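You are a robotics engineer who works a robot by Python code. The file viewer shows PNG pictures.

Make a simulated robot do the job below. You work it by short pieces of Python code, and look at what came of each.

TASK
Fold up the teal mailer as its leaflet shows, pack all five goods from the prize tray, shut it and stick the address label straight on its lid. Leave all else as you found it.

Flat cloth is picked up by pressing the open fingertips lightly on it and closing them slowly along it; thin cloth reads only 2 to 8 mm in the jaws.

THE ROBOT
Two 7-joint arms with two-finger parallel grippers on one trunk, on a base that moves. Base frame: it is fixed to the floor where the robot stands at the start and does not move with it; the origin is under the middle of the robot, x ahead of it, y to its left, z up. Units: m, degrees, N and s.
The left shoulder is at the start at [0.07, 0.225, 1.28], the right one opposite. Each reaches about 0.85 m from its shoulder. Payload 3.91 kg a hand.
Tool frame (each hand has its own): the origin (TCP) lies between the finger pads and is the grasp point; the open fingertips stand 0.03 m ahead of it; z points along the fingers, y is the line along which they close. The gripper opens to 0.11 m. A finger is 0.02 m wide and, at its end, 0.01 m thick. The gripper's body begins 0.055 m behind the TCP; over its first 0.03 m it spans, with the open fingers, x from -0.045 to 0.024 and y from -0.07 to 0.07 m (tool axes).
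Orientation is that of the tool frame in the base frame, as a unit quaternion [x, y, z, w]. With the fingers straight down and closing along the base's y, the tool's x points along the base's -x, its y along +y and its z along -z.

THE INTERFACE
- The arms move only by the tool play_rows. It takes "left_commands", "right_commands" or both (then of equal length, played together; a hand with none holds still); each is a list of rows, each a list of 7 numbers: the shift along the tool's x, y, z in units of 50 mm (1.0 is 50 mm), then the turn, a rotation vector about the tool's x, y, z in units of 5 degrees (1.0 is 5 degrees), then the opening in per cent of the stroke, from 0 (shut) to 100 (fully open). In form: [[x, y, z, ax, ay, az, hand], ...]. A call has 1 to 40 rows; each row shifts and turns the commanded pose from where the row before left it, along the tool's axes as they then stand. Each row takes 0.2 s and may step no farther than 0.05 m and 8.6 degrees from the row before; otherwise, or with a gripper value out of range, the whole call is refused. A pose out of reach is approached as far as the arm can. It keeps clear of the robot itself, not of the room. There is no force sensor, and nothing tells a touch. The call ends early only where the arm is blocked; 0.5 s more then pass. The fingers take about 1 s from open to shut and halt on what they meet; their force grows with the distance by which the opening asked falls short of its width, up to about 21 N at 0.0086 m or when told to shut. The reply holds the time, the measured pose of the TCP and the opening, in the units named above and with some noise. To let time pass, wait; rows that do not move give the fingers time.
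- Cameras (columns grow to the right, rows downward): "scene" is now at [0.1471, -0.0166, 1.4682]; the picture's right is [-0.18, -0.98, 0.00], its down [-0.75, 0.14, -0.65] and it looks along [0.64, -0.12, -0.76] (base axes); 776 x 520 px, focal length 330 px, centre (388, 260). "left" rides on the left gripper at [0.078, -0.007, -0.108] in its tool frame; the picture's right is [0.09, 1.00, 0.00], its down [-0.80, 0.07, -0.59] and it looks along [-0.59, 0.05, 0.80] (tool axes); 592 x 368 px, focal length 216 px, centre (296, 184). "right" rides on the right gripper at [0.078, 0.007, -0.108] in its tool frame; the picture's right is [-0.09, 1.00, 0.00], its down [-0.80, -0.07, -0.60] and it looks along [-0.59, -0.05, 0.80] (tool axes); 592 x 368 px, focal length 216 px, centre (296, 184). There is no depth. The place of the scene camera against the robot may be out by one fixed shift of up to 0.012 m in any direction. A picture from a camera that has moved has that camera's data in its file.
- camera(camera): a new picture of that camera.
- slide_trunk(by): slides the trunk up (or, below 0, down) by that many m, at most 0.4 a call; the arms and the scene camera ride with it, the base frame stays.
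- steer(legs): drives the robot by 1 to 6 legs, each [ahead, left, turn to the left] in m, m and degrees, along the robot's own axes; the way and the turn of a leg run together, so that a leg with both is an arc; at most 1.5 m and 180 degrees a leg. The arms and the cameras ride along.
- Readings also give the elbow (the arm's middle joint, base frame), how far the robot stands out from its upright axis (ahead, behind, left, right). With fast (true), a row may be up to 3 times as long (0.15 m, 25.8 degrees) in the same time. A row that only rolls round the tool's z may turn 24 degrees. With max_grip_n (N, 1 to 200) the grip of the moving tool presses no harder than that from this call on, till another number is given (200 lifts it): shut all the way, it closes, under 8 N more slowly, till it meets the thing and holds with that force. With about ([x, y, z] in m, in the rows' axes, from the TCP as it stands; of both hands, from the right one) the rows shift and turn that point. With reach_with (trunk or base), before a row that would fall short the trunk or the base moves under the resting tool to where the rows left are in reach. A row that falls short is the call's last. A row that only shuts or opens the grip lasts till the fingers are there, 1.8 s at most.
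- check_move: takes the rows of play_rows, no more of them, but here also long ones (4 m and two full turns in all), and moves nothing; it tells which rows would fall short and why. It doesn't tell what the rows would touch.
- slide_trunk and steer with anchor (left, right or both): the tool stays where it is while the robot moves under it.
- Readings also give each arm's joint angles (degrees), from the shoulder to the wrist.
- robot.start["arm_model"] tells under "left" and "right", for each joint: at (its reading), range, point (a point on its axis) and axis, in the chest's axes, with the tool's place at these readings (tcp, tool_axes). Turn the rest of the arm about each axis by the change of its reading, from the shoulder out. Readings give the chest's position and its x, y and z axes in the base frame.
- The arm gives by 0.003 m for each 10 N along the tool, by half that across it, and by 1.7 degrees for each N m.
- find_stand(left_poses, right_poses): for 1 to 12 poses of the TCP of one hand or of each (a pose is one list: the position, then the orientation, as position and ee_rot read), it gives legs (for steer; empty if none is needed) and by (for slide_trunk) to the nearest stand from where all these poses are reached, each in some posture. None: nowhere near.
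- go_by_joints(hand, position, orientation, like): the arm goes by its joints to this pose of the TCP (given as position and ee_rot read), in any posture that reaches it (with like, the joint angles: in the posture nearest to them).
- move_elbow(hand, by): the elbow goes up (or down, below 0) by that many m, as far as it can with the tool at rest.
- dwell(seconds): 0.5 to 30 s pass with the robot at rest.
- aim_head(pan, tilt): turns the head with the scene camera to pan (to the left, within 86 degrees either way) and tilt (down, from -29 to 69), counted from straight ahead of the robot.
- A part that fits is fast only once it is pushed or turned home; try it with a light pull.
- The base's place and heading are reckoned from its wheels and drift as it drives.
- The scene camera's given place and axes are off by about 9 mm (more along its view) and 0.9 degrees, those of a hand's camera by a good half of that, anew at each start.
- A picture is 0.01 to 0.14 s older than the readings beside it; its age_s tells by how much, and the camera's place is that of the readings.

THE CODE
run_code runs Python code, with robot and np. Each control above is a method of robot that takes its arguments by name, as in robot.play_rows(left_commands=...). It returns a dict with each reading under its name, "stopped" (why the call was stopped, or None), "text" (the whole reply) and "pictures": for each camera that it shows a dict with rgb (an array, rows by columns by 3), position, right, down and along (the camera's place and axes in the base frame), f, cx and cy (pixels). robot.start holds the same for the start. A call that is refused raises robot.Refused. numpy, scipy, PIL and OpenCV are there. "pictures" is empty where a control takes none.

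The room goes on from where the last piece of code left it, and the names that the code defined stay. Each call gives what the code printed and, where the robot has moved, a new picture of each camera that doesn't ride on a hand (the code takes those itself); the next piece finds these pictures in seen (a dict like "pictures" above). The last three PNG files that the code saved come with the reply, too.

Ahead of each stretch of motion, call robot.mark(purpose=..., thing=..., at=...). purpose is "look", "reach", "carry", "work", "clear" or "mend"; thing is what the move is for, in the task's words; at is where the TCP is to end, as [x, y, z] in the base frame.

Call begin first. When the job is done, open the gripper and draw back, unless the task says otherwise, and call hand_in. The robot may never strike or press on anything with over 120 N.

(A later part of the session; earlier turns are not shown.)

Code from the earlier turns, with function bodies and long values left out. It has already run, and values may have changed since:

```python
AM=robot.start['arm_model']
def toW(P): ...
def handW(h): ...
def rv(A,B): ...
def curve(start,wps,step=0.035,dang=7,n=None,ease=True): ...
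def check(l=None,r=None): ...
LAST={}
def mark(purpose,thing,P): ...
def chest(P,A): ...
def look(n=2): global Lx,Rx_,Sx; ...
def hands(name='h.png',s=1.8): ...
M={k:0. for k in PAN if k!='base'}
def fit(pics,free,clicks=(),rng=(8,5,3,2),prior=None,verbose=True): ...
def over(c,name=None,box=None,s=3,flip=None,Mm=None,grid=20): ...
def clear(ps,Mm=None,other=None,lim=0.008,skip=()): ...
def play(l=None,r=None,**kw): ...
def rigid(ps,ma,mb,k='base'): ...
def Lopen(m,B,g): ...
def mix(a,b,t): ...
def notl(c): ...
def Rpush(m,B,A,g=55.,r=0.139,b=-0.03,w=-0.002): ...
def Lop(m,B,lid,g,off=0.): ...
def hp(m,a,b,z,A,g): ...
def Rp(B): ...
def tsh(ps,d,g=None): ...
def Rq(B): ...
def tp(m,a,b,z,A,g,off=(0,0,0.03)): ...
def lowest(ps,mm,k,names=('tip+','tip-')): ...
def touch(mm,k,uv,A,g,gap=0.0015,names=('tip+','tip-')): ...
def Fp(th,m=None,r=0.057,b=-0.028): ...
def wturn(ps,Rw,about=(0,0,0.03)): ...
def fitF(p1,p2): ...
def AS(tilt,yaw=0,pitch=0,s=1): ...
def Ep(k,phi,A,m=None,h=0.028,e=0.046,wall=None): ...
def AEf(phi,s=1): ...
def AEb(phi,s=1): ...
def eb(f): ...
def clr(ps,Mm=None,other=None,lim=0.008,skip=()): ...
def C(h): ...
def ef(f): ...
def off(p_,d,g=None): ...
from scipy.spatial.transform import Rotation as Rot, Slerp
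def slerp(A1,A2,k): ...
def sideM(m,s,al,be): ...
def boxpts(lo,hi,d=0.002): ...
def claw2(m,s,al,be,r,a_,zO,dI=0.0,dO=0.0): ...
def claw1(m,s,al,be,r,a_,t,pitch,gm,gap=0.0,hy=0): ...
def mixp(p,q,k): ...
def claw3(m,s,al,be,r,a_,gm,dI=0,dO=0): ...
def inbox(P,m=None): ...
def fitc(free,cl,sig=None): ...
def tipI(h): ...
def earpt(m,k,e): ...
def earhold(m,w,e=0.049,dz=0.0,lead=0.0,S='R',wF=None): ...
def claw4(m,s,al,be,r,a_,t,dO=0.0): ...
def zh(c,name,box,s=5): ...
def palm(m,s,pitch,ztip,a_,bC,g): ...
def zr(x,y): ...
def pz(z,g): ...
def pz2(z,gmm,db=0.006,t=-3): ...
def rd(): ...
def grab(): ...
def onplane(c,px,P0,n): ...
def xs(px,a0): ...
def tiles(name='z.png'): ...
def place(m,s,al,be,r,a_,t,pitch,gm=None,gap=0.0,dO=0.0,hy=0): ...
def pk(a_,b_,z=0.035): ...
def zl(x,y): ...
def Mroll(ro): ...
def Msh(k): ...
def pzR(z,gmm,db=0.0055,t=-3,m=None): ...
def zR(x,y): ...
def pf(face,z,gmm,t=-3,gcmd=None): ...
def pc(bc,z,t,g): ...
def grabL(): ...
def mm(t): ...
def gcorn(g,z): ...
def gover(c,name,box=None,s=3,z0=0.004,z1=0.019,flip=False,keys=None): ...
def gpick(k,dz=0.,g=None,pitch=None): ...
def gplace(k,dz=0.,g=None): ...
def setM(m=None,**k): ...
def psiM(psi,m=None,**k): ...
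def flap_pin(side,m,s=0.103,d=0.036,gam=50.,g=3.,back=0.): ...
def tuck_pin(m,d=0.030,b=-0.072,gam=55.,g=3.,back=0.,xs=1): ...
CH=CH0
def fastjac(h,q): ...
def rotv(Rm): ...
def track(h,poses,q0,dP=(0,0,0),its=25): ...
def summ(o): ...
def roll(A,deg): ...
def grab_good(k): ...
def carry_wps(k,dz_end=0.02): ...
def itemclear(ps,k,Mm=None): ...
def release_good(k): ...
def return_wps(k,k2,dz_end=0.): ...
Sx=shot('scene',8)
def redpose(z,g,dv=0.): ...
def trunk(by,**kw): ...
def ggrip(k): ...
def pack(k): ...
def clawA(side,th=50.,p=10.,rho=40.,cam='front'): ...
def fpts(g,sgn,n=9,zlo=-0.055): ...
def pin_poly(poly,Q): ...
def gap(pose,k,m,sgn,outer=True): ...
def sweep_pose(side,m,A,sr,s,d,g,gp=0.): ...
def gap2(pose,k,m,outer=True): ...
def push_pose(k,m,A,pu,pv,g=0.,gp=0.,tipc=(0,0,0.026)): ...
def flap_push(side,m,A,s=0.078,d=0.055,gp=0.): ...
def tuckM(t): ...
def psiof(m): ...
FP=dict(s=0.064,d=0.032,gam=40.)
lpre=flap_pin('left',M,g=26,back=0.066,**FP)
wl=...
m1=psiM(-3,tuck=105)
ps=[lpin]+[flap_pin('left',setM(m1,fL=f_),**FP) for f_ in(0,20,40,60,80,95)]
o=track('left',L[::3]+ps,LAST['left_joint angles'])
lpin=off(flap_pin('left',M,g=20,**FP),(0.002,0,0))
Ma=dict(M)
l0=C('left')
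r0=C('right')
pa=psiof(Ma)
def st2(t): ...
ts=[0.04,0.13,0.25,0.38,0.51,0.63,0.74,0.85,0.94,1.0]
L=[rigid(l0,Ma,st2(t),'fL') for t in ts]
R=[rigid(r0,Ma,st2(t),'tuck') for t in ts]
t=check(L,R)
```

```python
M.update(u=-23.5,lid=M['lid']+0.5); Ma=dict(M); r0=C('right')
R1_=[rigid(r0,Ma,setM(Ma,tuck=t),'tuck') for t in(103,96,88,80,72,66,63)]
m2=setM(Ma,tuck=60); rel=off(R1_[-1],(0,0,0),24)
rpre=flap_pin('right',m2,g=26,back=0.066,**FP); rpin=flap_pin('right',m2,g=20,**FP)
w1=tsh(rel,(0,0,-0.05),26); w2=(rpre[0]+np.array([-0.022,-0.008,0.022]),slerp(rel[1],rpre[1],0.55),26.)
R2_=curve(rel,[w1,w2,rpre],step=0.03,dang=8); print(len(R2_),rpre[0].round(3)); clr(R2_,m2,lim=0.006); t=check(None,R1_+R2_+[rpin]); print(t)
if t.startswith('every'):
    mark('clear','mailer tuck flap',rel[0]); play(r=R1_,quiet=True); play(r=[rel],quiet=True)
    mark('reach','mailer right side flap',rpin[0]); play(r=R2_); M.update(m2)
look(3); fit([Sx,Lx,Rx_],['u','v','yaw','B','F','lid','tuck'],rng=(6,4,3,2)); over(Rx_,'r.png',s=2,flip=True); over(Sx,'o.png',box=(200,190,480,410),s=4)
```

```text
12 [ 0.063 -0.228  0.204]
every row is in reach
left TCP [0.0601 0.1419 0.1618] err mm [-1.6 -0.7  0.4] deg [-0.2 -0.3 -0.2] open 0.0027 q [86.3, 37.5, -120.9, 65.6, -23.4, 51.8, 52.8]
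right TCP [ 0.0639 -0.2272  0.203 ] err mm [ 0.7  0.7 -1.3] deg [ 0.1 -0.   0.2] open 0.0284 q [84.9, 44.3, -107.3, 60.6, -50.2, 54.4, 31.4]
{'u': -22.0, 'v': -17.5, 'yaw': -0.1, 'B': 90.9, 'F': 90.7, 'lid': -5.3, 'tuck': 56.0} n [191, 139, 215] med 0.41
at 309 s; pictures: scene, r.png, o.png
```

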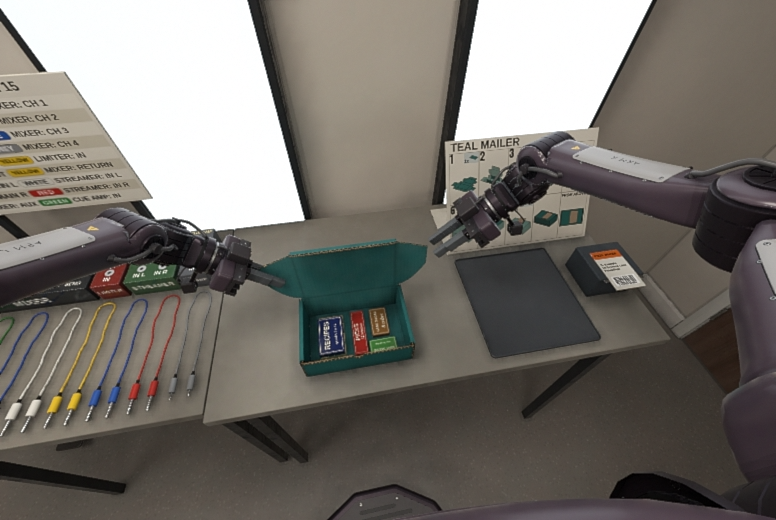

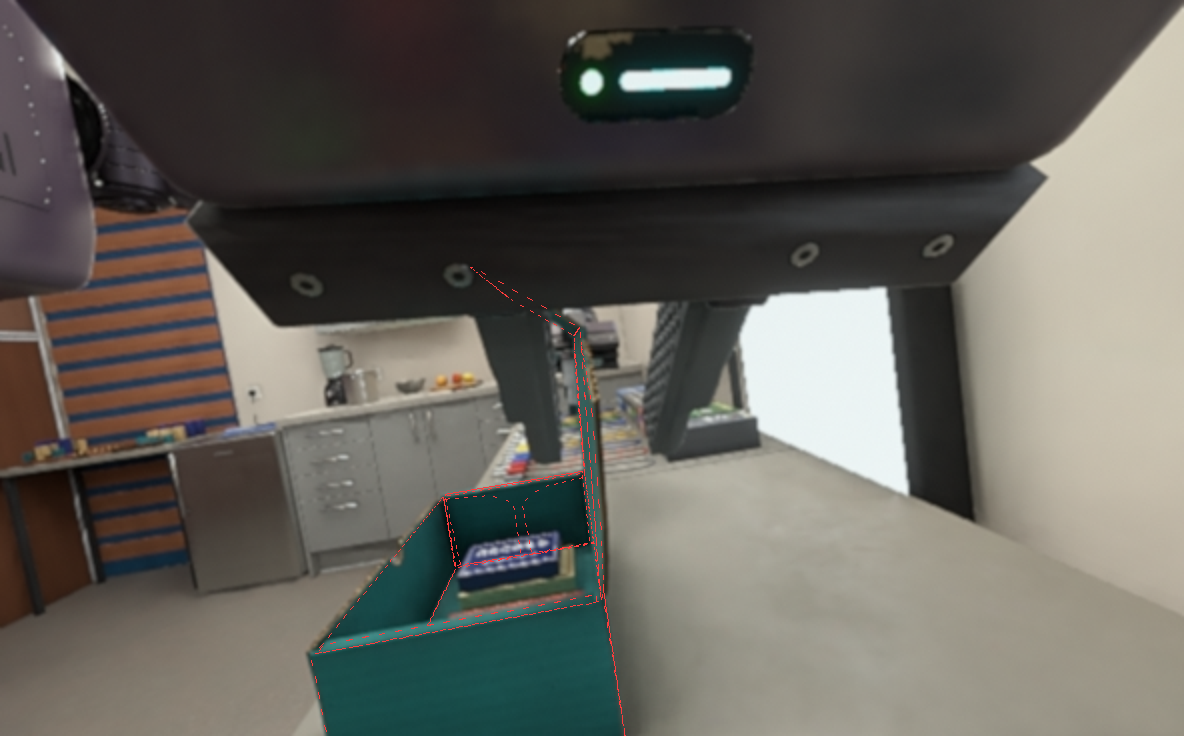

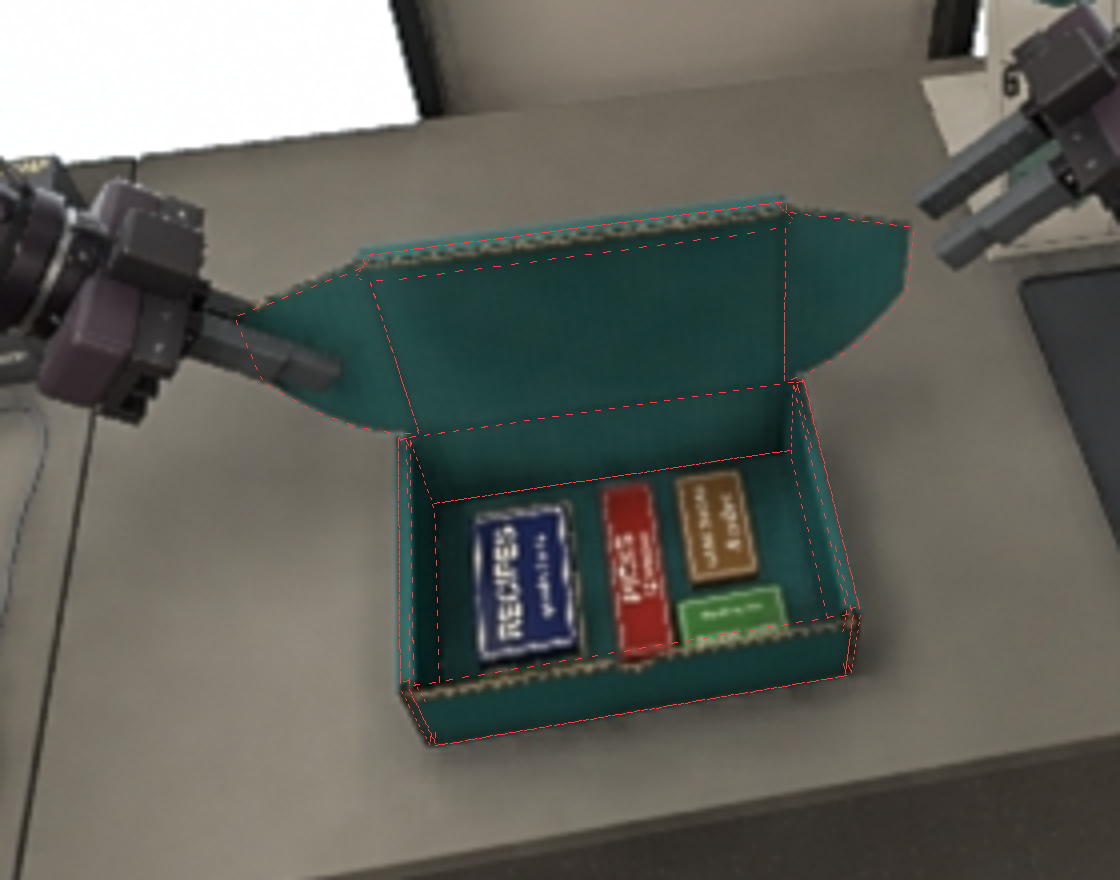

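```python
M.update(u=-24.,B=88.6,F=87.,tuck=55.); M.update(psiM(-4.7))
print('L model-actual',(flap_pin('left',M,**FP)[0]-handW('left')[0]).round(4))
rpin=flap_pin('right',M,g=20,**FP)
mark('reach','mailer right side flap',rpin[0]); play(r=curve(C('right'),[rpin],step=0.02,n=4),quiet=True); play(r=[off(rpin,(0,0,0),0)],quiet=True); print(LAST['right_opening'])
Ma=dict(M); l0=C('left'); r0=C('right')
fs=[3,9,17,25,33,41,49,57,65,73,81,88,93,95]
L=[rigid(l0,Ma,setM(Ma,fL=f_),'fL') for f_ in fs]; R=[rigid(r0,Ma,setM(Ma,fR=f_),'fR') for f_ in fs]; t=check(L,R); print(t)
if t.startswith('every'):
    mark('work','mailer side flaps',R[-1][0]); play(l=L,r=R); M.update(fL=95.,fR=95.)
look(3); hands('h.png'); over(Sx,'o.png',box=(200,190,480,410),s=4)
```

```text
L model-actual [-0.0001  0.0004  0.0002]
0.0025
every row is in reach
left TCP [0.0035 0.0837 0.1658] err mm [-1.4 -0.6 -0.3] deg [-0.  -0.2 -0. ] open 0.0027 q [63.1, 36.2, -88.2, 107.5, -52.4, -66.5, 140.4]
right TCP [ 0.005  -0.1171  0.1652] err mm [ 0.1  0.6 -1.3] deg [ 0.1 -0.1  0.1] open 0.0025 q [49.0, 41.8, -75.1, 110.2, -39.2, -70.1, 118.8]
at 315 s; pictures: scene, h.png, o.png
```

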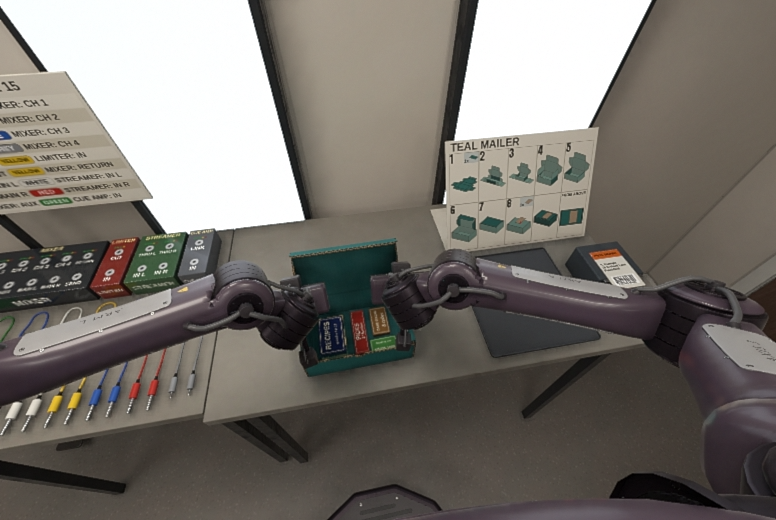

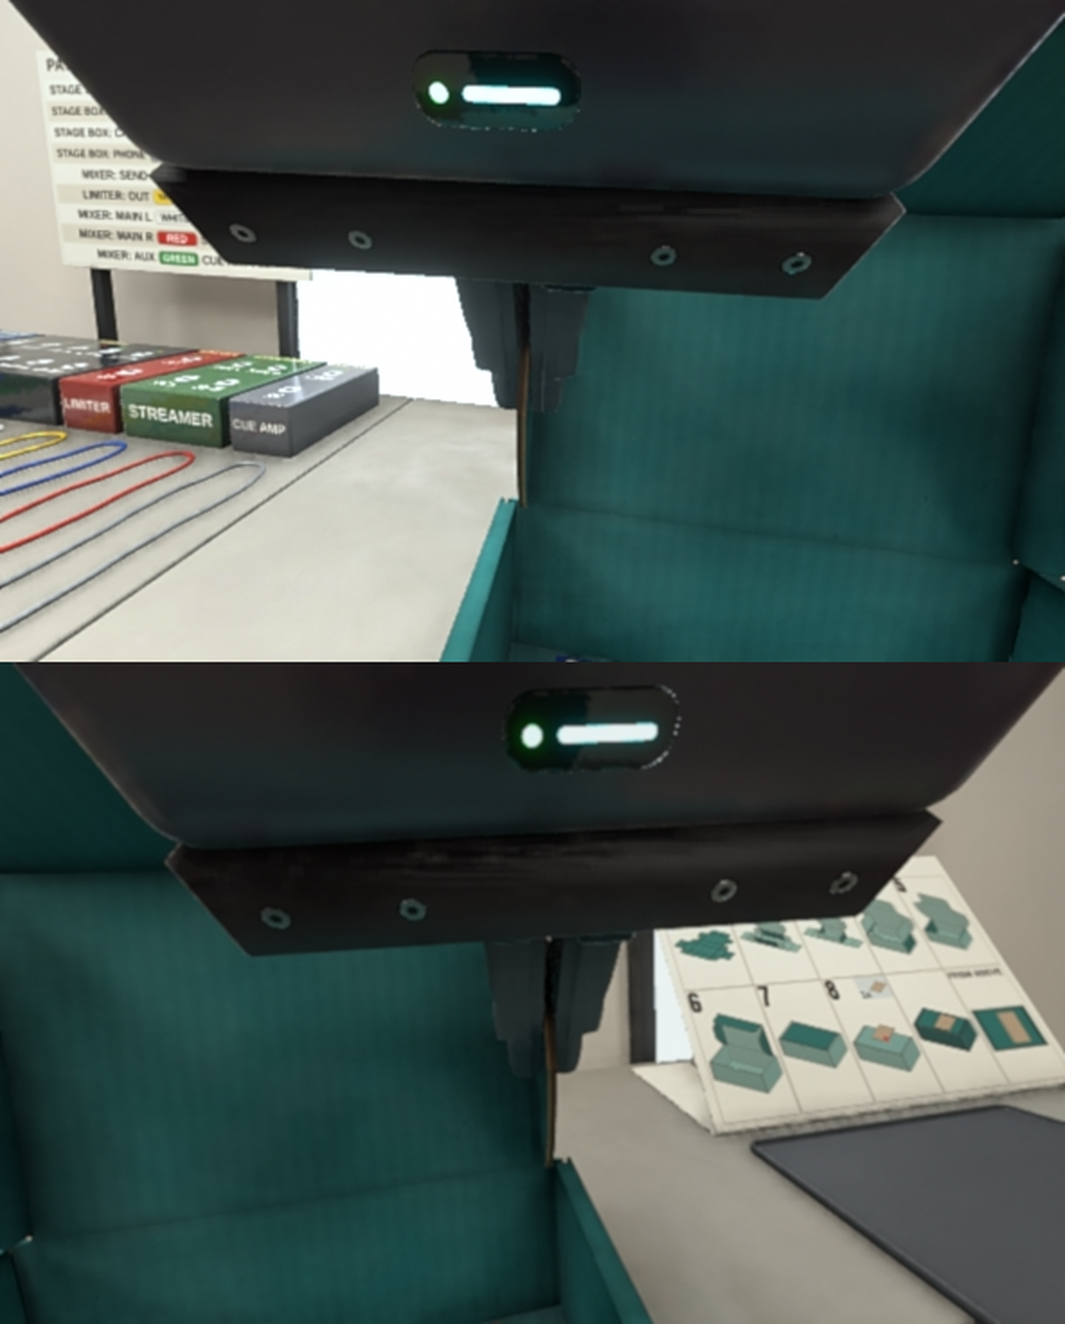

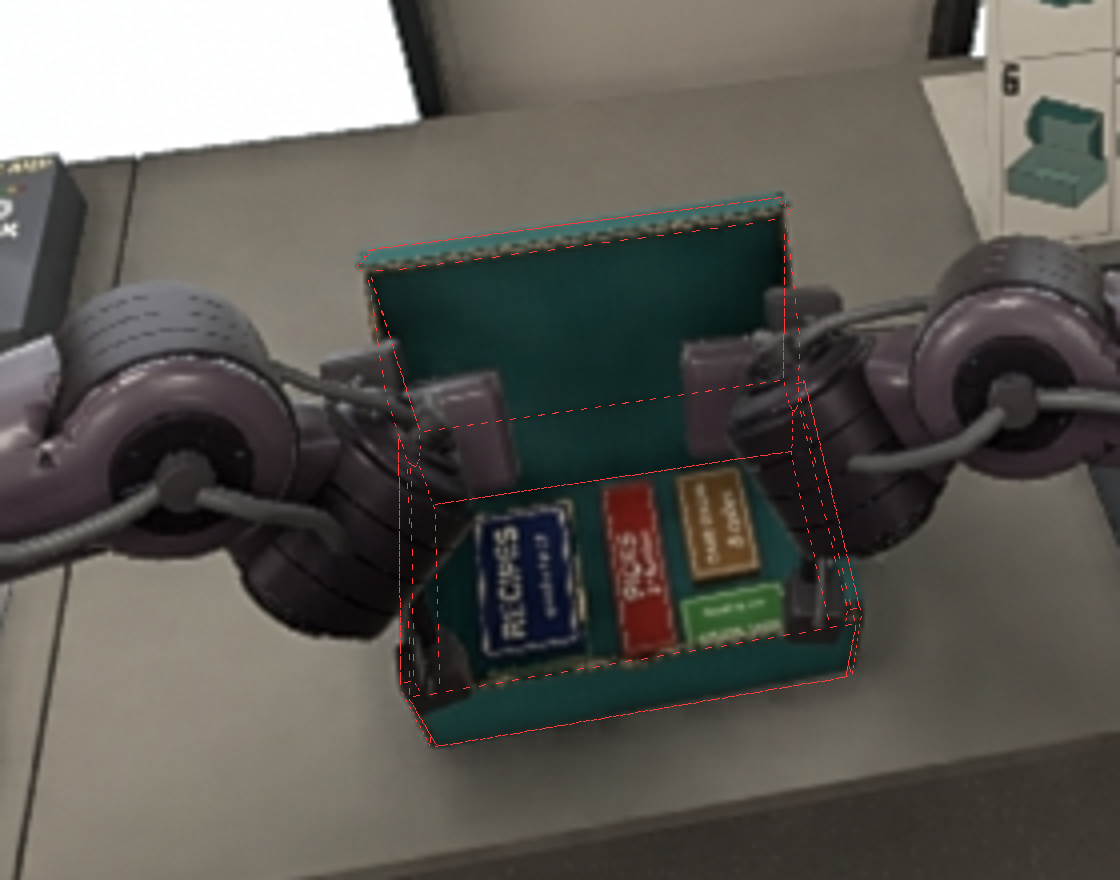

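```python
Ma=dict(M); l0=C('left'); r0=C('right'); pa=psiof(Ma)
def swing(h0,k,psi,piv,phi=95.,patch=0.012):
    m=psiM(psi,Ma,fL=phi,fR=phi); p_=rigid(h0,Ma,m,k); sgn=1
    ax=p_[1][:,1]*np.sign(p_[1][1,1])
    return wturn(p_,Rot.from_rotvec(ax*np.radians(piv)).as_matrix(),(0,0,patch)),m
for psi,piv,phi in((10,0,95),(20,0,93),(28,0,92),(35,0,92),(24,8,92),(28,12,92),(32,14,92),(36,18,92)):
    n=6; L=[];R=[]
    for t in np.arange(1,n+1)/n:
        a_,m=swing(l0,'fL',pa+(psi-pa)*t,piv*t,95+(phi-95)*t); b_,m=swing(r0,'fR',pa+(psi-pa)*t,piv*t,95+(phi-95)*t); L.append(a_); R.append(b_)
    print(psi,piv,'pitch',np.degrees(np.arccos(-a_[1][2,2])).round(),[c for c in clear(a_,m,lim=0.012) if c[1]!='fL' or c[0][:3] not in('tip','fin')],check(L,R)[:330])
```

```text
10 0 pitch 60.0 [] every row is in reach
20 0 pitch 70.0 [] every row is in reach
28 0 pitch 78.0 [] every row is in reach
35 0 pitch 85.0 [] every row is in reach
24 8 pitch 66.0 [] every row is in reach
28 12 pitch 66.0 [] every row is in reach
32 14 pitch 68.0 [('motor', 'tuck', 10)] every row is in reach
36 18 pitch 68.0 [('motor', 'tuck', 3)] every row is in reach
at 315 s; pictures: scene
```

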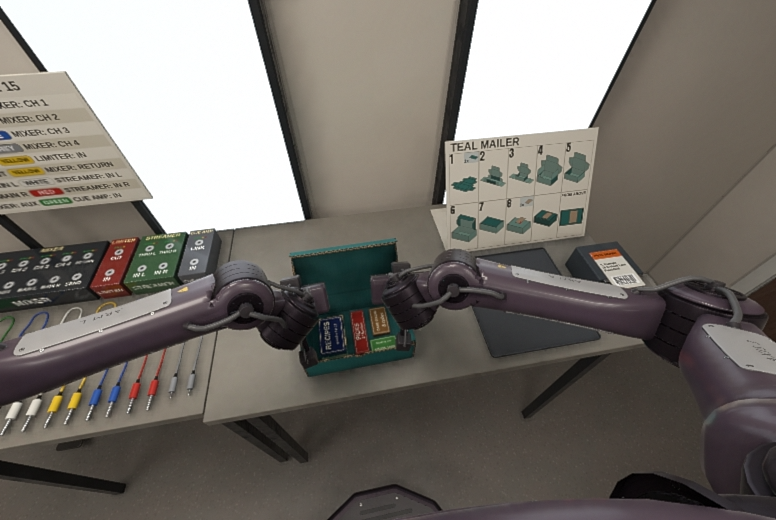

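```python
def swpath(psi,piv,n=8,phi=92.):
    L=[];R=[];Ms=[]
    for t in np.arange(1,n+1)/n:
        pv=piv*max(0,(t-0.0))
        a_,m=swing(l0,'fL',pa+(psi-pa)*t,pv,95+(phi-95)*t); b_,m=swing(r0,'fR',pa+(psi-pa)*t,pv,95+(phi-95)*t); L.append(a_); R.append(b_); Ms.append(m)
    return L,R,Ms
for psi,piv in((38,0),(38,10)):
    L,R,Ms=swpath(psi,piv); print(psi,piv,check(L,R)[:300])
    for a_,b_,m in zip(L,R,Ms): print(round(psiof(m)),[c for c in clear(a_,m,other=b_,lim=0.03) if (c[1]!='fL' or c[0][:3] not in('tip','fin')) and (c[0] in('cam','motor','camarm','wrist') or c[2]<10)])
    for h,P_ in(('left',L),('right',R)):
        o=track(h,P_,LAST[h+'_joint angles']); print(h,summ(o)); print([x[0].round(0).astype(int).tolist() for x in o])
```

```text
38 0 every row is in reach
1 [('motor', 'fL', 28)]
6 [('motor', 'fL', 28)]
11 [('motor', 'fL', 28)]
17 [('motor', 'fL', 28)]
22 [('motor', 'fL', 28)]
27 [('motor', 'fL', 28)]
33 [('motor', 'fL', 28), ('cam', 'table', 25)]
38 [('body', 'F', 8), ('motor', 'fL', 28), ('body', 'sL', 6), ('body', 'pL', 7), ('body', 'iL', 7), ('cam', 'table', 7)]
left err 46.2 margin [34, 30, 14, 3, 0, 0, 0, 0] sv 0.036
[[67, 38, -100, 110, -33, -69, 131], [75, 36, -116, 111, -14, -73, 126], [83, 29, -132, 111, 1, -76, 128], [88, 20, -144, 109, 7, -81, 135], [89, 12, -147, 107, -2, -87, 151], [86, 8, -147, 103, -17, -93, 167], [83, 4, -147, 99, -21, -98, 172], [79, 1, -147, 95, -20, -103, 172]]
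right err 54.4 margin [31, 31, 12, 0, 0, 0, 0, 0] sv 0.033
[[59, 44, -94, 112, -19, -71, 114], [72, 42, -116, 113, 1, -72, 111], [82, 33, -135, 112, 18, -76, 112], [88, 22, -147, 110, 25, -81, 121], [91, 14, -147, 109, 0, -87, 151], [87, 10, -147, 105, -21, -94, 172], [83, 6, -147, 101, -21, -99, 172], [80, 4, -147, 97, -20, -104, 172]]
38 10 every row is in reach
1 [('motor', 'fL', 28), ('motor', 'tuck', 29)]
6 [('motor', 'fL', 28), ('motor', 'tuck', 27)]
11 [('motor', 'fL', 28), ('motor', 'tuck', 25)]
17 [('motor', 'fL', 28), ('motor', 'tuck', 23)]
22 [('motor', 'fL', 29), ('motor', 'tuck', 22)]
27 [('motor', 'fL', 29), ('motor', 'tuck', 20)]
33 [('motor', 'fL', 29), ('motor', 'tuck', 18)]
38 [('motor', 'fL', 29), ('motor', 'tuck', 16), ('cam', 'table', 28)]
left err 28.6 margin [34, 33, 23, 11, 1, 0, 0, 0] sv 0.036
[[65, 38, -96, 109, -36, -69, 131], [71, 38, -109, 111, -20, -71, 126], [78, 34, -123, 111, -5, -74, 124], [84, 28, -136, 111, 5, -77, 126], [88, 20, -145, 109, 10, -81, 133], [89, 13, -147, 108, 1, -85, 148], [87, 8, -147, 105, -14, -90, 165], [84, 5, -147, 101, -21, -94, 172]]
right err 57.4 margin [32, 30, 23, 8, 0, 0, 0, 0] sv 0.033
[[57, 44, -89, 112, -24, -70, 115], [67, 44, -107, 113, -6, -71, 111], [76, 39, -124, 113, 10, -73, 109], [83, 32, -139, 112, 23, -76, 110], [87, 22, -147, 110, 30, -81, 117], [91, 14, -147, 110, 7, -86, 145], [88, 10, -147, 106, -17, -90, 169], [85, 7, -147, 103, -21, -95, 172]]
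at 315 s; pictures: scene
```

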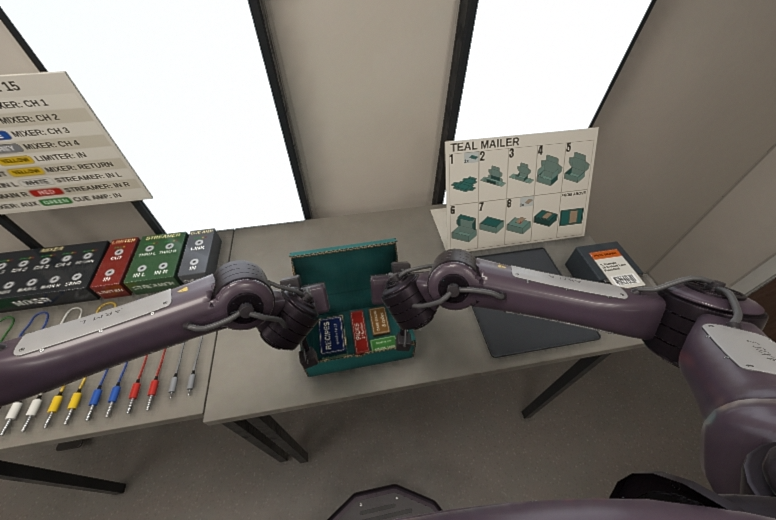

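```python
def manifold(h,p_,n=60,seed=0):
    T,Am=chest(p_[0],p_[1]); rg=np.array(AM[h]['range']); rs=np.random.RandomState(seed); out=[]
    for k in range(n):
        q=rs.uniform(rg[:,0],rg[:,1])
        for it in range(50):
            t,a,J,pts=fastjac(h,q); e=np.r_[T-t,0.2*rotv(Am@a.T)]
            if np.linalg.norm(e)<3e-4: break
            dq=J.T@np.linalg.solve(J@J.T+1e-4*np.eye(6),e); dq*=min(1,0.4/np.abs(dq).max()); q=np.clip(q+np.degrees(dq),rg[:,0],rg[:,1])
        if np.linalg.norm(e)<3e-4: out.append((q.round().astype(int),toW(CH[0]+CH[1]@pts[3]).round(2)))
    out.sort(key=lambda x:x[1][2]); keep=[]
    for q,e in out:
        if not any(np.abs(q-k[0]).max()<18 for k in keep): keep.append((q,e))
    return keep
for psi,piv in((-4.7,0),(5,0),(15,0),(25,0),(34,0)):
    p_,m=swing(r0,'fR',psi,piv,93); print('psi',psi)
    for q,e in manifold('right',p_,150): print('   ',q.tolist(),e.tolist())
print(toW(np.array(LAST['right_elbow'])))
```

```text
psi -4.7
    [-3, -4, -27, 109, 49, -56, -25] [-0.45, -0.2, 0.22]
    [3, 10, -36, 109, 46, -63, -6] [-0.42, -0.28, 0.22]
    [-7, -23, -16, 109, 46, -48, -44] [-0.47, -0.11, 0.24]
    [9, 23, -44, 110, 35, -68, 17] [-0.39, -0.34, 0.24]
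    [17, 34, -51, 112, 14, -71, 48] [-0.36, -0.39, 0.27]
    [24, 38, -55, 112, -3, -71, 69] [-0.34, -0.41, 0.3]
    [37, 42, -65, 111, -25, -70, 97] [-0.3, -0.42, 0.34]
    [49, 43, -75, 110, -37, -67, 115] [-0.27, -0.42, 0.37]
    [64, 42, -90, 109, -45, -63, 134] [-0.24, -0.42, 0.41]
    [81, 37, -109, 109, -49, -57, 152] [-0.2, -0.4, 0.47]
    [111, 9, -147, 110, -40, -41, -172] [-0.17, -0.27, 0.61]
psi 5
    [-12, -2, -26, 112, 38, -41, -15] [-0.49, -0.22, 0.22]
    [0, 19, -43, 111, 46, -50, 6] [-0.43, -0.32, 0.23]
    [-18, -23, -14, 112, 28, -35, -33] [-0.52, -0.11, 0.25]
    [15, 33, -61, 111, 46, -58, 26] [-0.37, -0.38, 0.27]
    [30, 41, -78, 111, 42, -64, 45] [-0.32, -0.41, 0.31]
    [44, 44, -91, 112, 33, -67, 63] [-0.29, -0.43, 0.35]
    [57, 45, -103, 113, 19, -70, 84] [-0.26, -0.43, 0.39]
    [70, 43, -113, 113, 1, -71, 108] [-0.23, -0.42, 0.43]
    [78, 40, -118, 113, -14, -70, 126] [-0.22, -0.41, 0.46]
    [88, 32, -126, 112, -31, -68, 151] [-0.19, -0.38, 0.49]
    [102, 13, -142, 111, -46, -60, -172] [-0.16, -0.29, 0.56]
psi 15
    [-17, 2, -28, 110, 34, -25, -7] [-0.52, -0.24, 0.22]
    [-2, 23, -48, 109, 49, -35, 10] [-0.45, -0.34, 0.23]
    [-24, -17, -15, 111, 19, -20, -21] [-0.55, -0.14, 0.25]
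    [16, 34, -72, 107, 60, -45, 25] [-0.37, -0.39, 0.27]
    [32, 38, -91, 106, 65, -53, 35] [-0.32, -0.4, 0.31]
    [49, 37, -111, 106, 69, -61, 46] [-0.26, -0.4, 0.35]
    [71, 31, -136, 107, 63, -73, 71] [-0.2, -0.37, 0.42]
    [87, 26, -146, 111, 29, -79, 113] [-0.18, -0.35, 0.48]
    [92, 14, -141, 109, -47, -77, -172] [-0.16, -0.29, 0.51]
    [92, 18, -141, 110, -33, -79, 172] [-0.16, -0.31, 0.51]
    [94, 4, -145, 107, -63, -73, -149] [-0.15, -0.24, 0.52]
psi 25
    [-18, 8, -32, 105, 36, -10, 2] [-0.52, -0.27, 0.23]
    [1, 27, -59, 102, 58, -22, 18] [-0.43, -0.35, 0.24]
    [-27, -15, -12, 107, 12, -4, -17] [-0.57, -0.15, 0.25]
    [21, 33, -85, 100, 72, -35, 29] [-0.35, -0.38, 0.27]
    [37, 33, -106, 98, 81, -45, 36] [-0.3, -0.38, 0.3]
    [75, 12, -132, 97, -84, -96, -142] [-0.17, -0.28, 0.43]
    [81, 12, -139, 102, -61, -93, -159] [-0.16, -0.28, 0.46]
psi 34
    [-18, 9, -34, 98, 38, 5, 7] [-0.53, -0.27, 0.23]
    [-5, 21, -54, 95, 56, -5, 19] [-0.46, -0.33, 0.23]
    [-25, -6, -18, 100, 18, 10, -7] [-0.56, -0.2, 0.24]
    [8, 28, -73, 93, 69, -15, 27] [-0.4, -0.36, 0.25]
    [-28, -23, -3, 100, -3, 12, -21] [-0.57, -0.12, 0.26]
    [24, 30, -94, 90, 81, -27, 34] [-0.34, -0.36, 0.27]
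    [64, 14, -127, 89, -84, -112, -144] [-0.19, -0.29, 0.38]
    [74, 10, -139, 95, -58, -104, -160] [-0.17, -0.27, 0.42]
    [78, 8, -146, 98, -40, -102, -172] [-0.16, -0.26, 0.44]
[-0.26858554 -0.41690827  0.3648    ]
at 315 s; pictures: none, as the robot has not moved
```

```python
def swp(psis):
    L=[];R=[]
    for psi in psis:
        phi=95+(92.5-95)*min(1,(psi-pa)/30); a_,m=swing(l0,'fL',psi,0,phi); b_,m=swing(r0,'fR',psi,0,phi); L.append(a_); R.append(b_)
    return L,R,m
P1=[-4,-2.8,-1.4,0,1.5,3,4.5,6,8,10,12.5,15,17]; P2=[20,24,28,31.5,34]
L,R,m=swp(P1+P2); t=check(L,R); print(t)
if t.startswith('every'):
    mark('work','mailer lid',R[-1][0]); L,R,m=swp(P1); play(l=L,r=R); M.update(m); print(toW(np.array(LAST['right_elbow'])),toW(np.array(LAST['left_elbow'])))
look(3); hands('h.png'); over(Sx,'o.png',box=(200,190,480,410),s=4)
```

```text
every row is in reach
left TCP [-0.026   0.0857  0.1417] err mm [-2.  -0.4 -0.3] deg [ 0.2 -0.2 -0.4] open 0.0027 q [89.6, 18.5, -144.5, 110.3, 0.3, -82.7, 142.1]
right TCP [-0.0261 -0.1183  0.1407] err mm [-1.9  1.1 -1.8] deg [ 0.1 -0.2  0.3] open 0.0025 q [91.4, 18.9, -146.2, 111.3, -8.3, -82.6, 152.4]
[-0.16196667 -0.31726759  0.5083    ] [-0.165681    0.30145986  0.4977    ]
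at 318 s; pictures: scene, h.png, o.png
```

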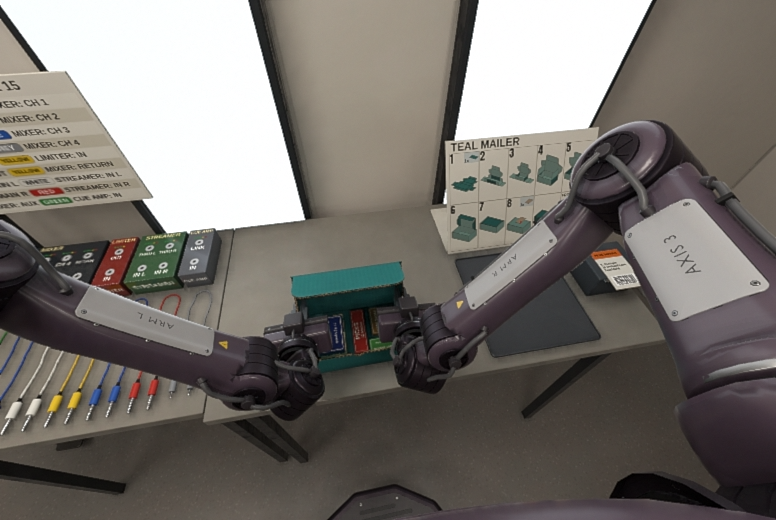

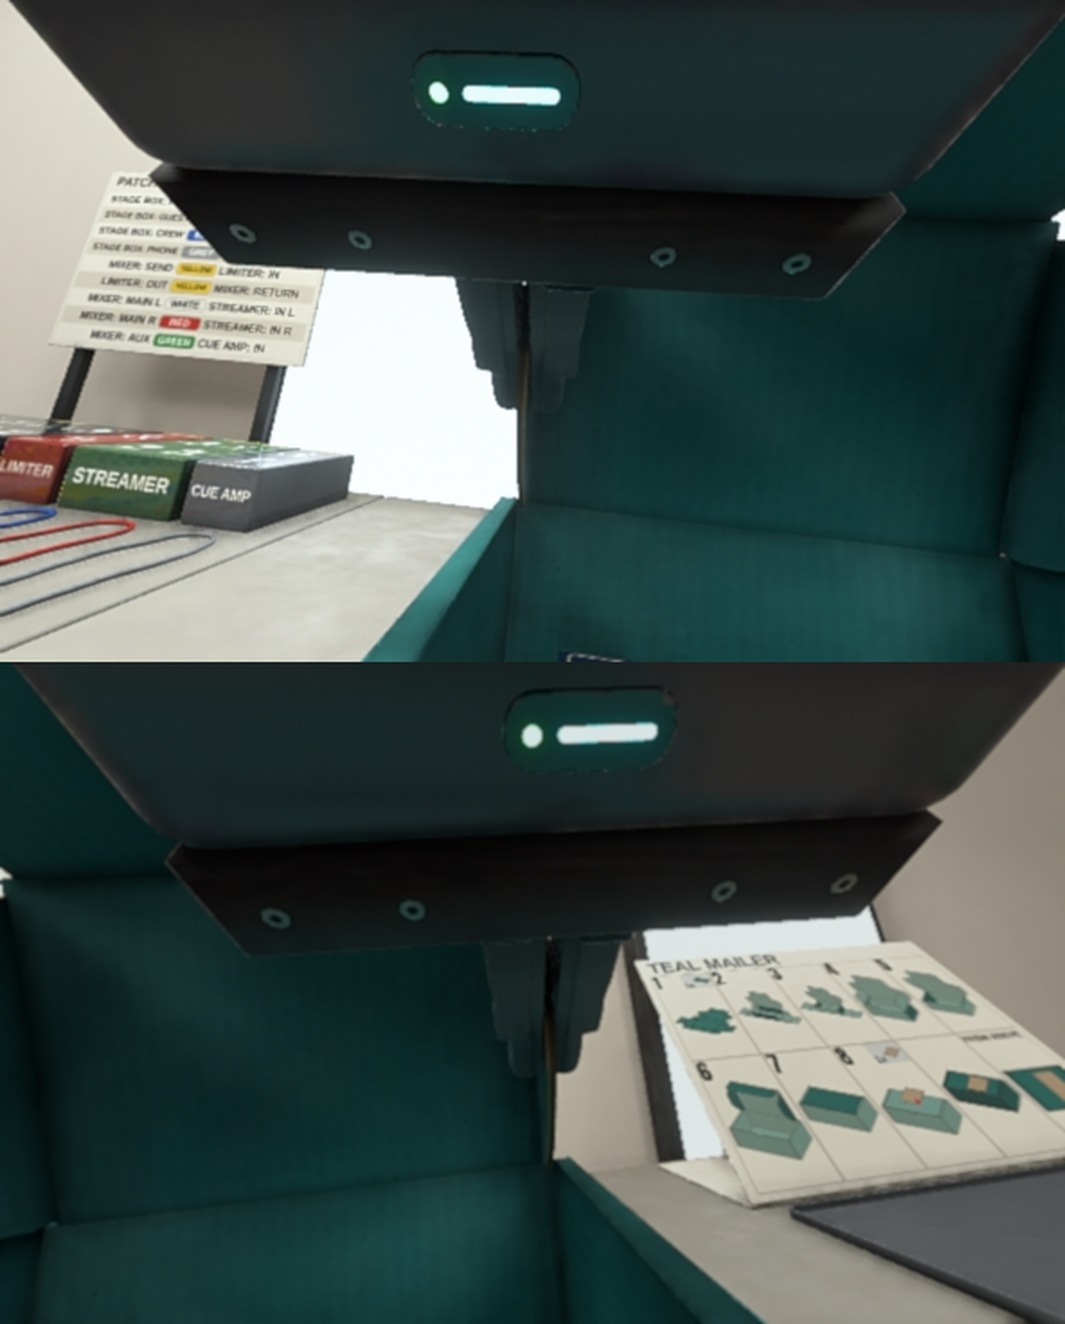

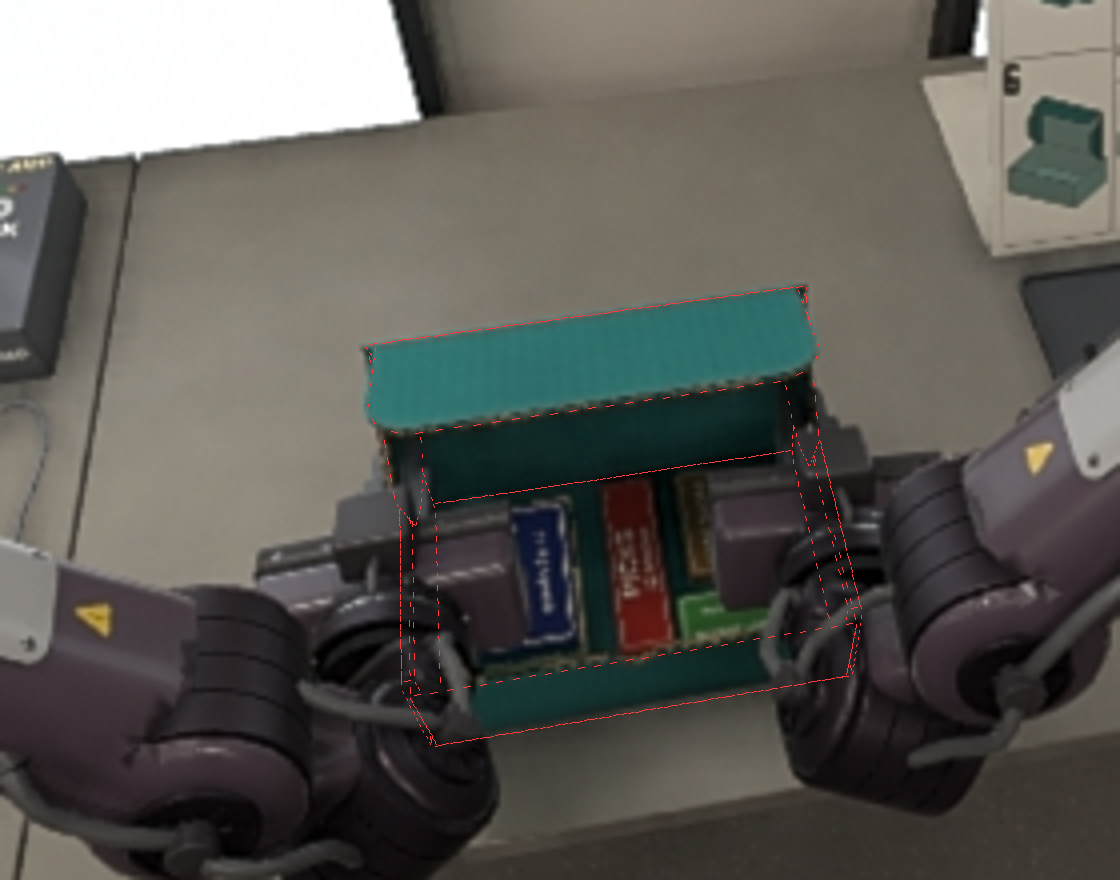

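```python
print(LAST['trunk travel left (down, up)'],CH[0])
def swp2(psis,piv):
    L=[];R=[]
    for psi in psis:
        phi=95+(92.5-95)*min(1,(psi-pa)/30); pv=piv*(psi-17)/(psis[-1]-17); a_,m=swing(l0,'fL',psi,pv,phi); b_,m=swing(r0,'fR',psi,pv,phi); L.append(a_); R.append(b_)
    return L,R,m
for P2,piv in(([20,24,28,31.5,34],0),([20,24,28,31.5,34],12),([20,24,28,32,36,38],14)):
    L,R,m=swp2(P2,piv); print(P2[-1],piv,check(L,R)[:400]); print('  out:',check(L+[tsh(L[-1],(0,0,-0.03)),tsh(L[-1],(0,0,-0.06))],R+[tsh(R[-1],(0,0,-0.03)),tsh(R[-1],(0,0,-0.06))])[:600])
    print('  ',[c for c in clear(L[-1],m,other=R[-1],lim=0.02) if (c[1]!='fL' or c[0][:3] not in('tip','fin')) and (c[0] in('cam','motor','camarm','wrist') or c[2]<10)])
    o=track('right',R,LAST['right_joint angles']); print('  ',summ(o),o[-1][0].round())
```

```text
[-0.861, 0.079] [0.3385 0.5501 1.3657]
34 0 left hand would fall short: row 4 (row 4: joint 3, 7 at its end (1 is at the shoulder); short by 0.007 m and 4.0 degrees; another posture of the arm reaches the last pose; with reach_with the robot looks for a place from which the rows are in reach)
right hand would fall short: row 3, 4 (row 3: joint 3, 7 at its end (1 is at the shoulder); short by 0.008 m and 4.0 degrees; another posture of the a
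  out: left hand would fall short: row 4 (row 4: joint 3, 7 at its end (1 is at the shoulder); short by 0.007 m and 4.0 degrees; another posture of the arm reaches the last pose; with reach_with the robot looks for a place from which the rows are in reach)
right hand would fall short: row 3, 4 (row 3: joint 3, 7 at its end (1 is at the shoulder); short by 0.008 m and 4.0 degrees; another posture of the arm reaches the last pose; with reach_with the robot looks for a place from which the rows are in reach)
   []
   err 42.0 margin [0, 0, 0, 0, 0] sv 0.060 [  83.    6. -147.  100.  -20. -101.  172.]
34 12 right hand would fall short: row 5 (row 5: joint 3, 7 at its end (1 is at the shoulder); short by 0.005 m and 1.0 degrees; another posture of the arm reaches the last pose; with reach_with the robot looks for a place from which the rows are in reach)
  out: right hand would fall short: row 5 (row 5: joint 3, 7 at its end (1 is at the shoulder); short by 0.005 m and 1.0 degrees; another posture of the arm reaches the last pose; with reach_with the robot looks for a place from which the rows are in reach)
   [('motor', 'tuck', 13)]
   err 23.3 margin [0, 0, 0, 0, 0] sv 0.056 [  88.   11. -147.  107.  -20.  -89.  170.]
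38 14 right hand would fall short: row 5 (row 5: joint 3, 7 at its end (1 is at the shoulder); short by 0.008 m and 2.0 degrees; another posture of the arm reaches the last pose; with reach_with the robot looks for a place from which the rows are in reach)
  out: right hand would fall short: row 5 (row 5: joint 3, 7 at its end (1 is at the shoulder); short by 0.008 m and 2.0 degrees; another posture of the arm reaches the last pose; with reach_with the robot looks for a place from which the rows are in reach)
   [('motor', 'tuck', 10)]
   err 27.7 margin [0, 0, 0, 0, 0, 0] sv 0.056 [  86.   10. -147.  105.  -22.  -91.  172.]
at 318 s; pictures: scene
```

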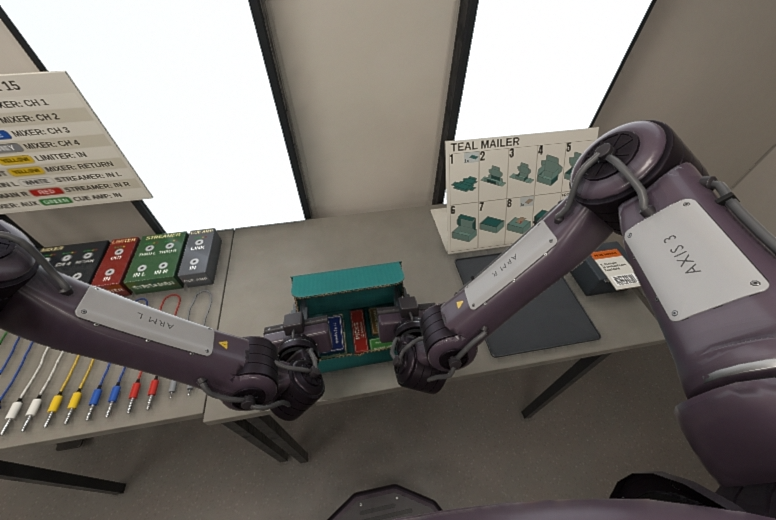

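```python
def nullwalk(h,p_,q0,dP=(0,0,0),steps=60,sign=-1):
    T,Am=chest(p_[0]-np.array(dP),p_[1]); q=np.array(q0,float); out=[]; prev=None
    for i in range(steps):
        for it in range(12):
            t,a,J,pts=fastjac(h,q); e=np.r_[T-t,0.2*rotv(Am@a.T)]; q=q+np.degrees(J.T@np.linalg.solve(J@J.T+1e-6*np.eye(6),e))
        n=np.linalg.svd(J)[2][-1]; ez=fastjac(h,q+n*0.5)[3][3][2]-pts[3][2]
        if prev is None: n=n*np.sign(ez)*sign
        else: n=n*np.sign(n@prev)
        prev=n; out.append((q.round().astype(int).tolist(),round(float(toW(CH[0]+CH[1]@pts[3])[2]+dP[2]),3))); q=q+n*5
    return out
for h in('right','left'):
    print(h,nullwalk(h,C(h),LAST[h+'_joint angles'])[::6])
L,R,m=swp2([20,24,28,31.5,34],0)
for dz in(-0.08,-0.14,-0.2):
    for h,P_ in(('right',R),('left',L)):
        q=LAST[h+'_joint angles']
        for f_ in(.25,.5,.75,1): q=track(h,[C(h)],q,(0,0,dz*f_))[0][0]
        o=track(h,P_+[tsh(P_[-1],(0,0,-0.03)),tsh(P_[-1],(0,0,-0.06))],q,(0,0,dz)); print(dz,h,q.round(),summ(o),o[4][0].round(),o[-1][0].round())
```

```text
right [([91, 20, -145, 111, -9, -82, 152], 0.506), ([90, 21, -149, 111, 14, -82, 132], 0.5), ([87, 21, -151, 110, 36, -81, 112], 0.485), ([82, 22, -150, 107, 56, -80, 91], 0.46), ([73, 26, -143, 105, 72, -75, 70], 0.422), ([60, 32, -127, 104, 76, -66, 52], 0.374), ([44, 36, -107, 105, 73, -57, 40], 0.33), ([27, 36, -87, 106, 67, -48, 31], 0.291), ([11, 32, -67, 107, 60, -40, 21], 0.258), ([-3, 22, -49, 108, 50, -32, 10], 0.233)]
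left [([89, 19, -144, 110, 0, -82, 142], 0.495), ([87, 20, -147, 109, 22, -81, 122], 0.485), ([83, 21, -148, 107, 44, -81, 102], 0.465), ([77, 23, -144, 105, 63, -78, 80], 0.434), ([65, 27, -133, 103, 74, -71, 60], 0.389), ([50, 32, -115, 103, 74, -61, 45], 0.341), ([34, 34, -95, 103, 69, -52, 34], 0.299), ([18, 31, -75, 105, 63, -43, 24], 0.263), ([3, 23, -56, 106, 54, -34, 13], 0.235), ([-10, 11, -40, 107, 43, -26, 1], 0.221)]
-0.08 right [  95.   34. -132.  123.  -17.  -82.  143.] err 2.7 margin [9, 4, 1, 0, 0, 0, 2] sv 0.043 [  93.   14. -147.  115.  -23. -102.  169.] [  88.   17. -145.  122.  -24. -112.  168.]
-0.08 left [  92.   32. -130.  121.  -13.  -82.  137.] err 0.0 margin [11, 6, 3, 1, 0, 1, 3] sv 0.045 [  93.   11. -147.  113.  -19. -101.  166.] [  88.   14. -144.  121.  -23. -111.  165.]
-0.14 right [  85.   47. -111.  129.  -22.  -82.  128.] err 0.0 margin [14, 15, 10, 7, 5, 8, 3] sv 0.030 [ 100.   22. -141.  124.  -26. -100.  164.] [  93.   26. -137.  132.  -29. -111.  162.]
-0.14 left [  83.   44. -109.  128.  -18.  -83.  123.] err 0.0 margin [16, 17, 12, 9, 7, 9, 4] sv 0.033 [  99.   20. -140.  122.  -24. -100.  161.] [  93.   23. -136.  130.  -27. -111.  159.]
-0.2 right [ 57.  52. -74. 134. -19. -84. 102.] err 0.0 margin [9, 9, 10, 11, 12, 8, 4] sv 0.022 [ 102.   33. -130.  131.  -33.  -98.  158.] [  95.   37. -126.  140.  -33. -109.  152.]
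-0.2 left [ 59.  49. -77. 133. -15. -85.  99.] err 0.0 margin [11, 11, 12, 13, 14, 9, 5] sv 0.025 [ 101.   30. -129.  130.  -29.  -97.  154.] [  94.   33. -125.  138.  -30. -108.  150.]
at 318 s; pictures: none, as the robot has not moved
```

```python
mark('work','mailer lid',swp2([20,34],0)[1][-1][0]); trunk(-0.13,anchor='both')
for P2,piv in(([20,24,28,31.5,34],0),([20,24,28,32,35],6)):
    L,R,m=swp2(P2,piv); print(P2[-1],piv,check(L+[tsh(L[-1],(0,0,-0.03)),tsh(L[-1],(0,0,-0.06))],R+[tsh(R[-1],(0,0,-0.03)),tsh(R[-1],(0,0,-0.06))])[:600])
look(3); hands('h.png'); over(Sx,'o.png',box=(180,160,500,420),s=3.5)
```

```text
trunk moved -0.1293 None [-0.731, 0.209]
left TCP [-0.0259  0.0844  0.1425] err mm [-2.  -1.7  0.5] deg [ 0.2 -0.1 -0.4] open 0.0027 q [85.6, 42.5, -113.6, 127.6, -18.6, -83.0, 127.3]
right TCP [-0.0254 -0.119   0.1408] err mm [-1.2  0.4 -1.7] deg [0.1 0.1 0.3] open 0.0025 q [88.6, 44.6, -116.3, 128.7, -23.3, -82.2, 133.6]
34 0 every row is in reach
35 6 every row is in reach
at 320 s; pictures: scene, h.png, o.png
```

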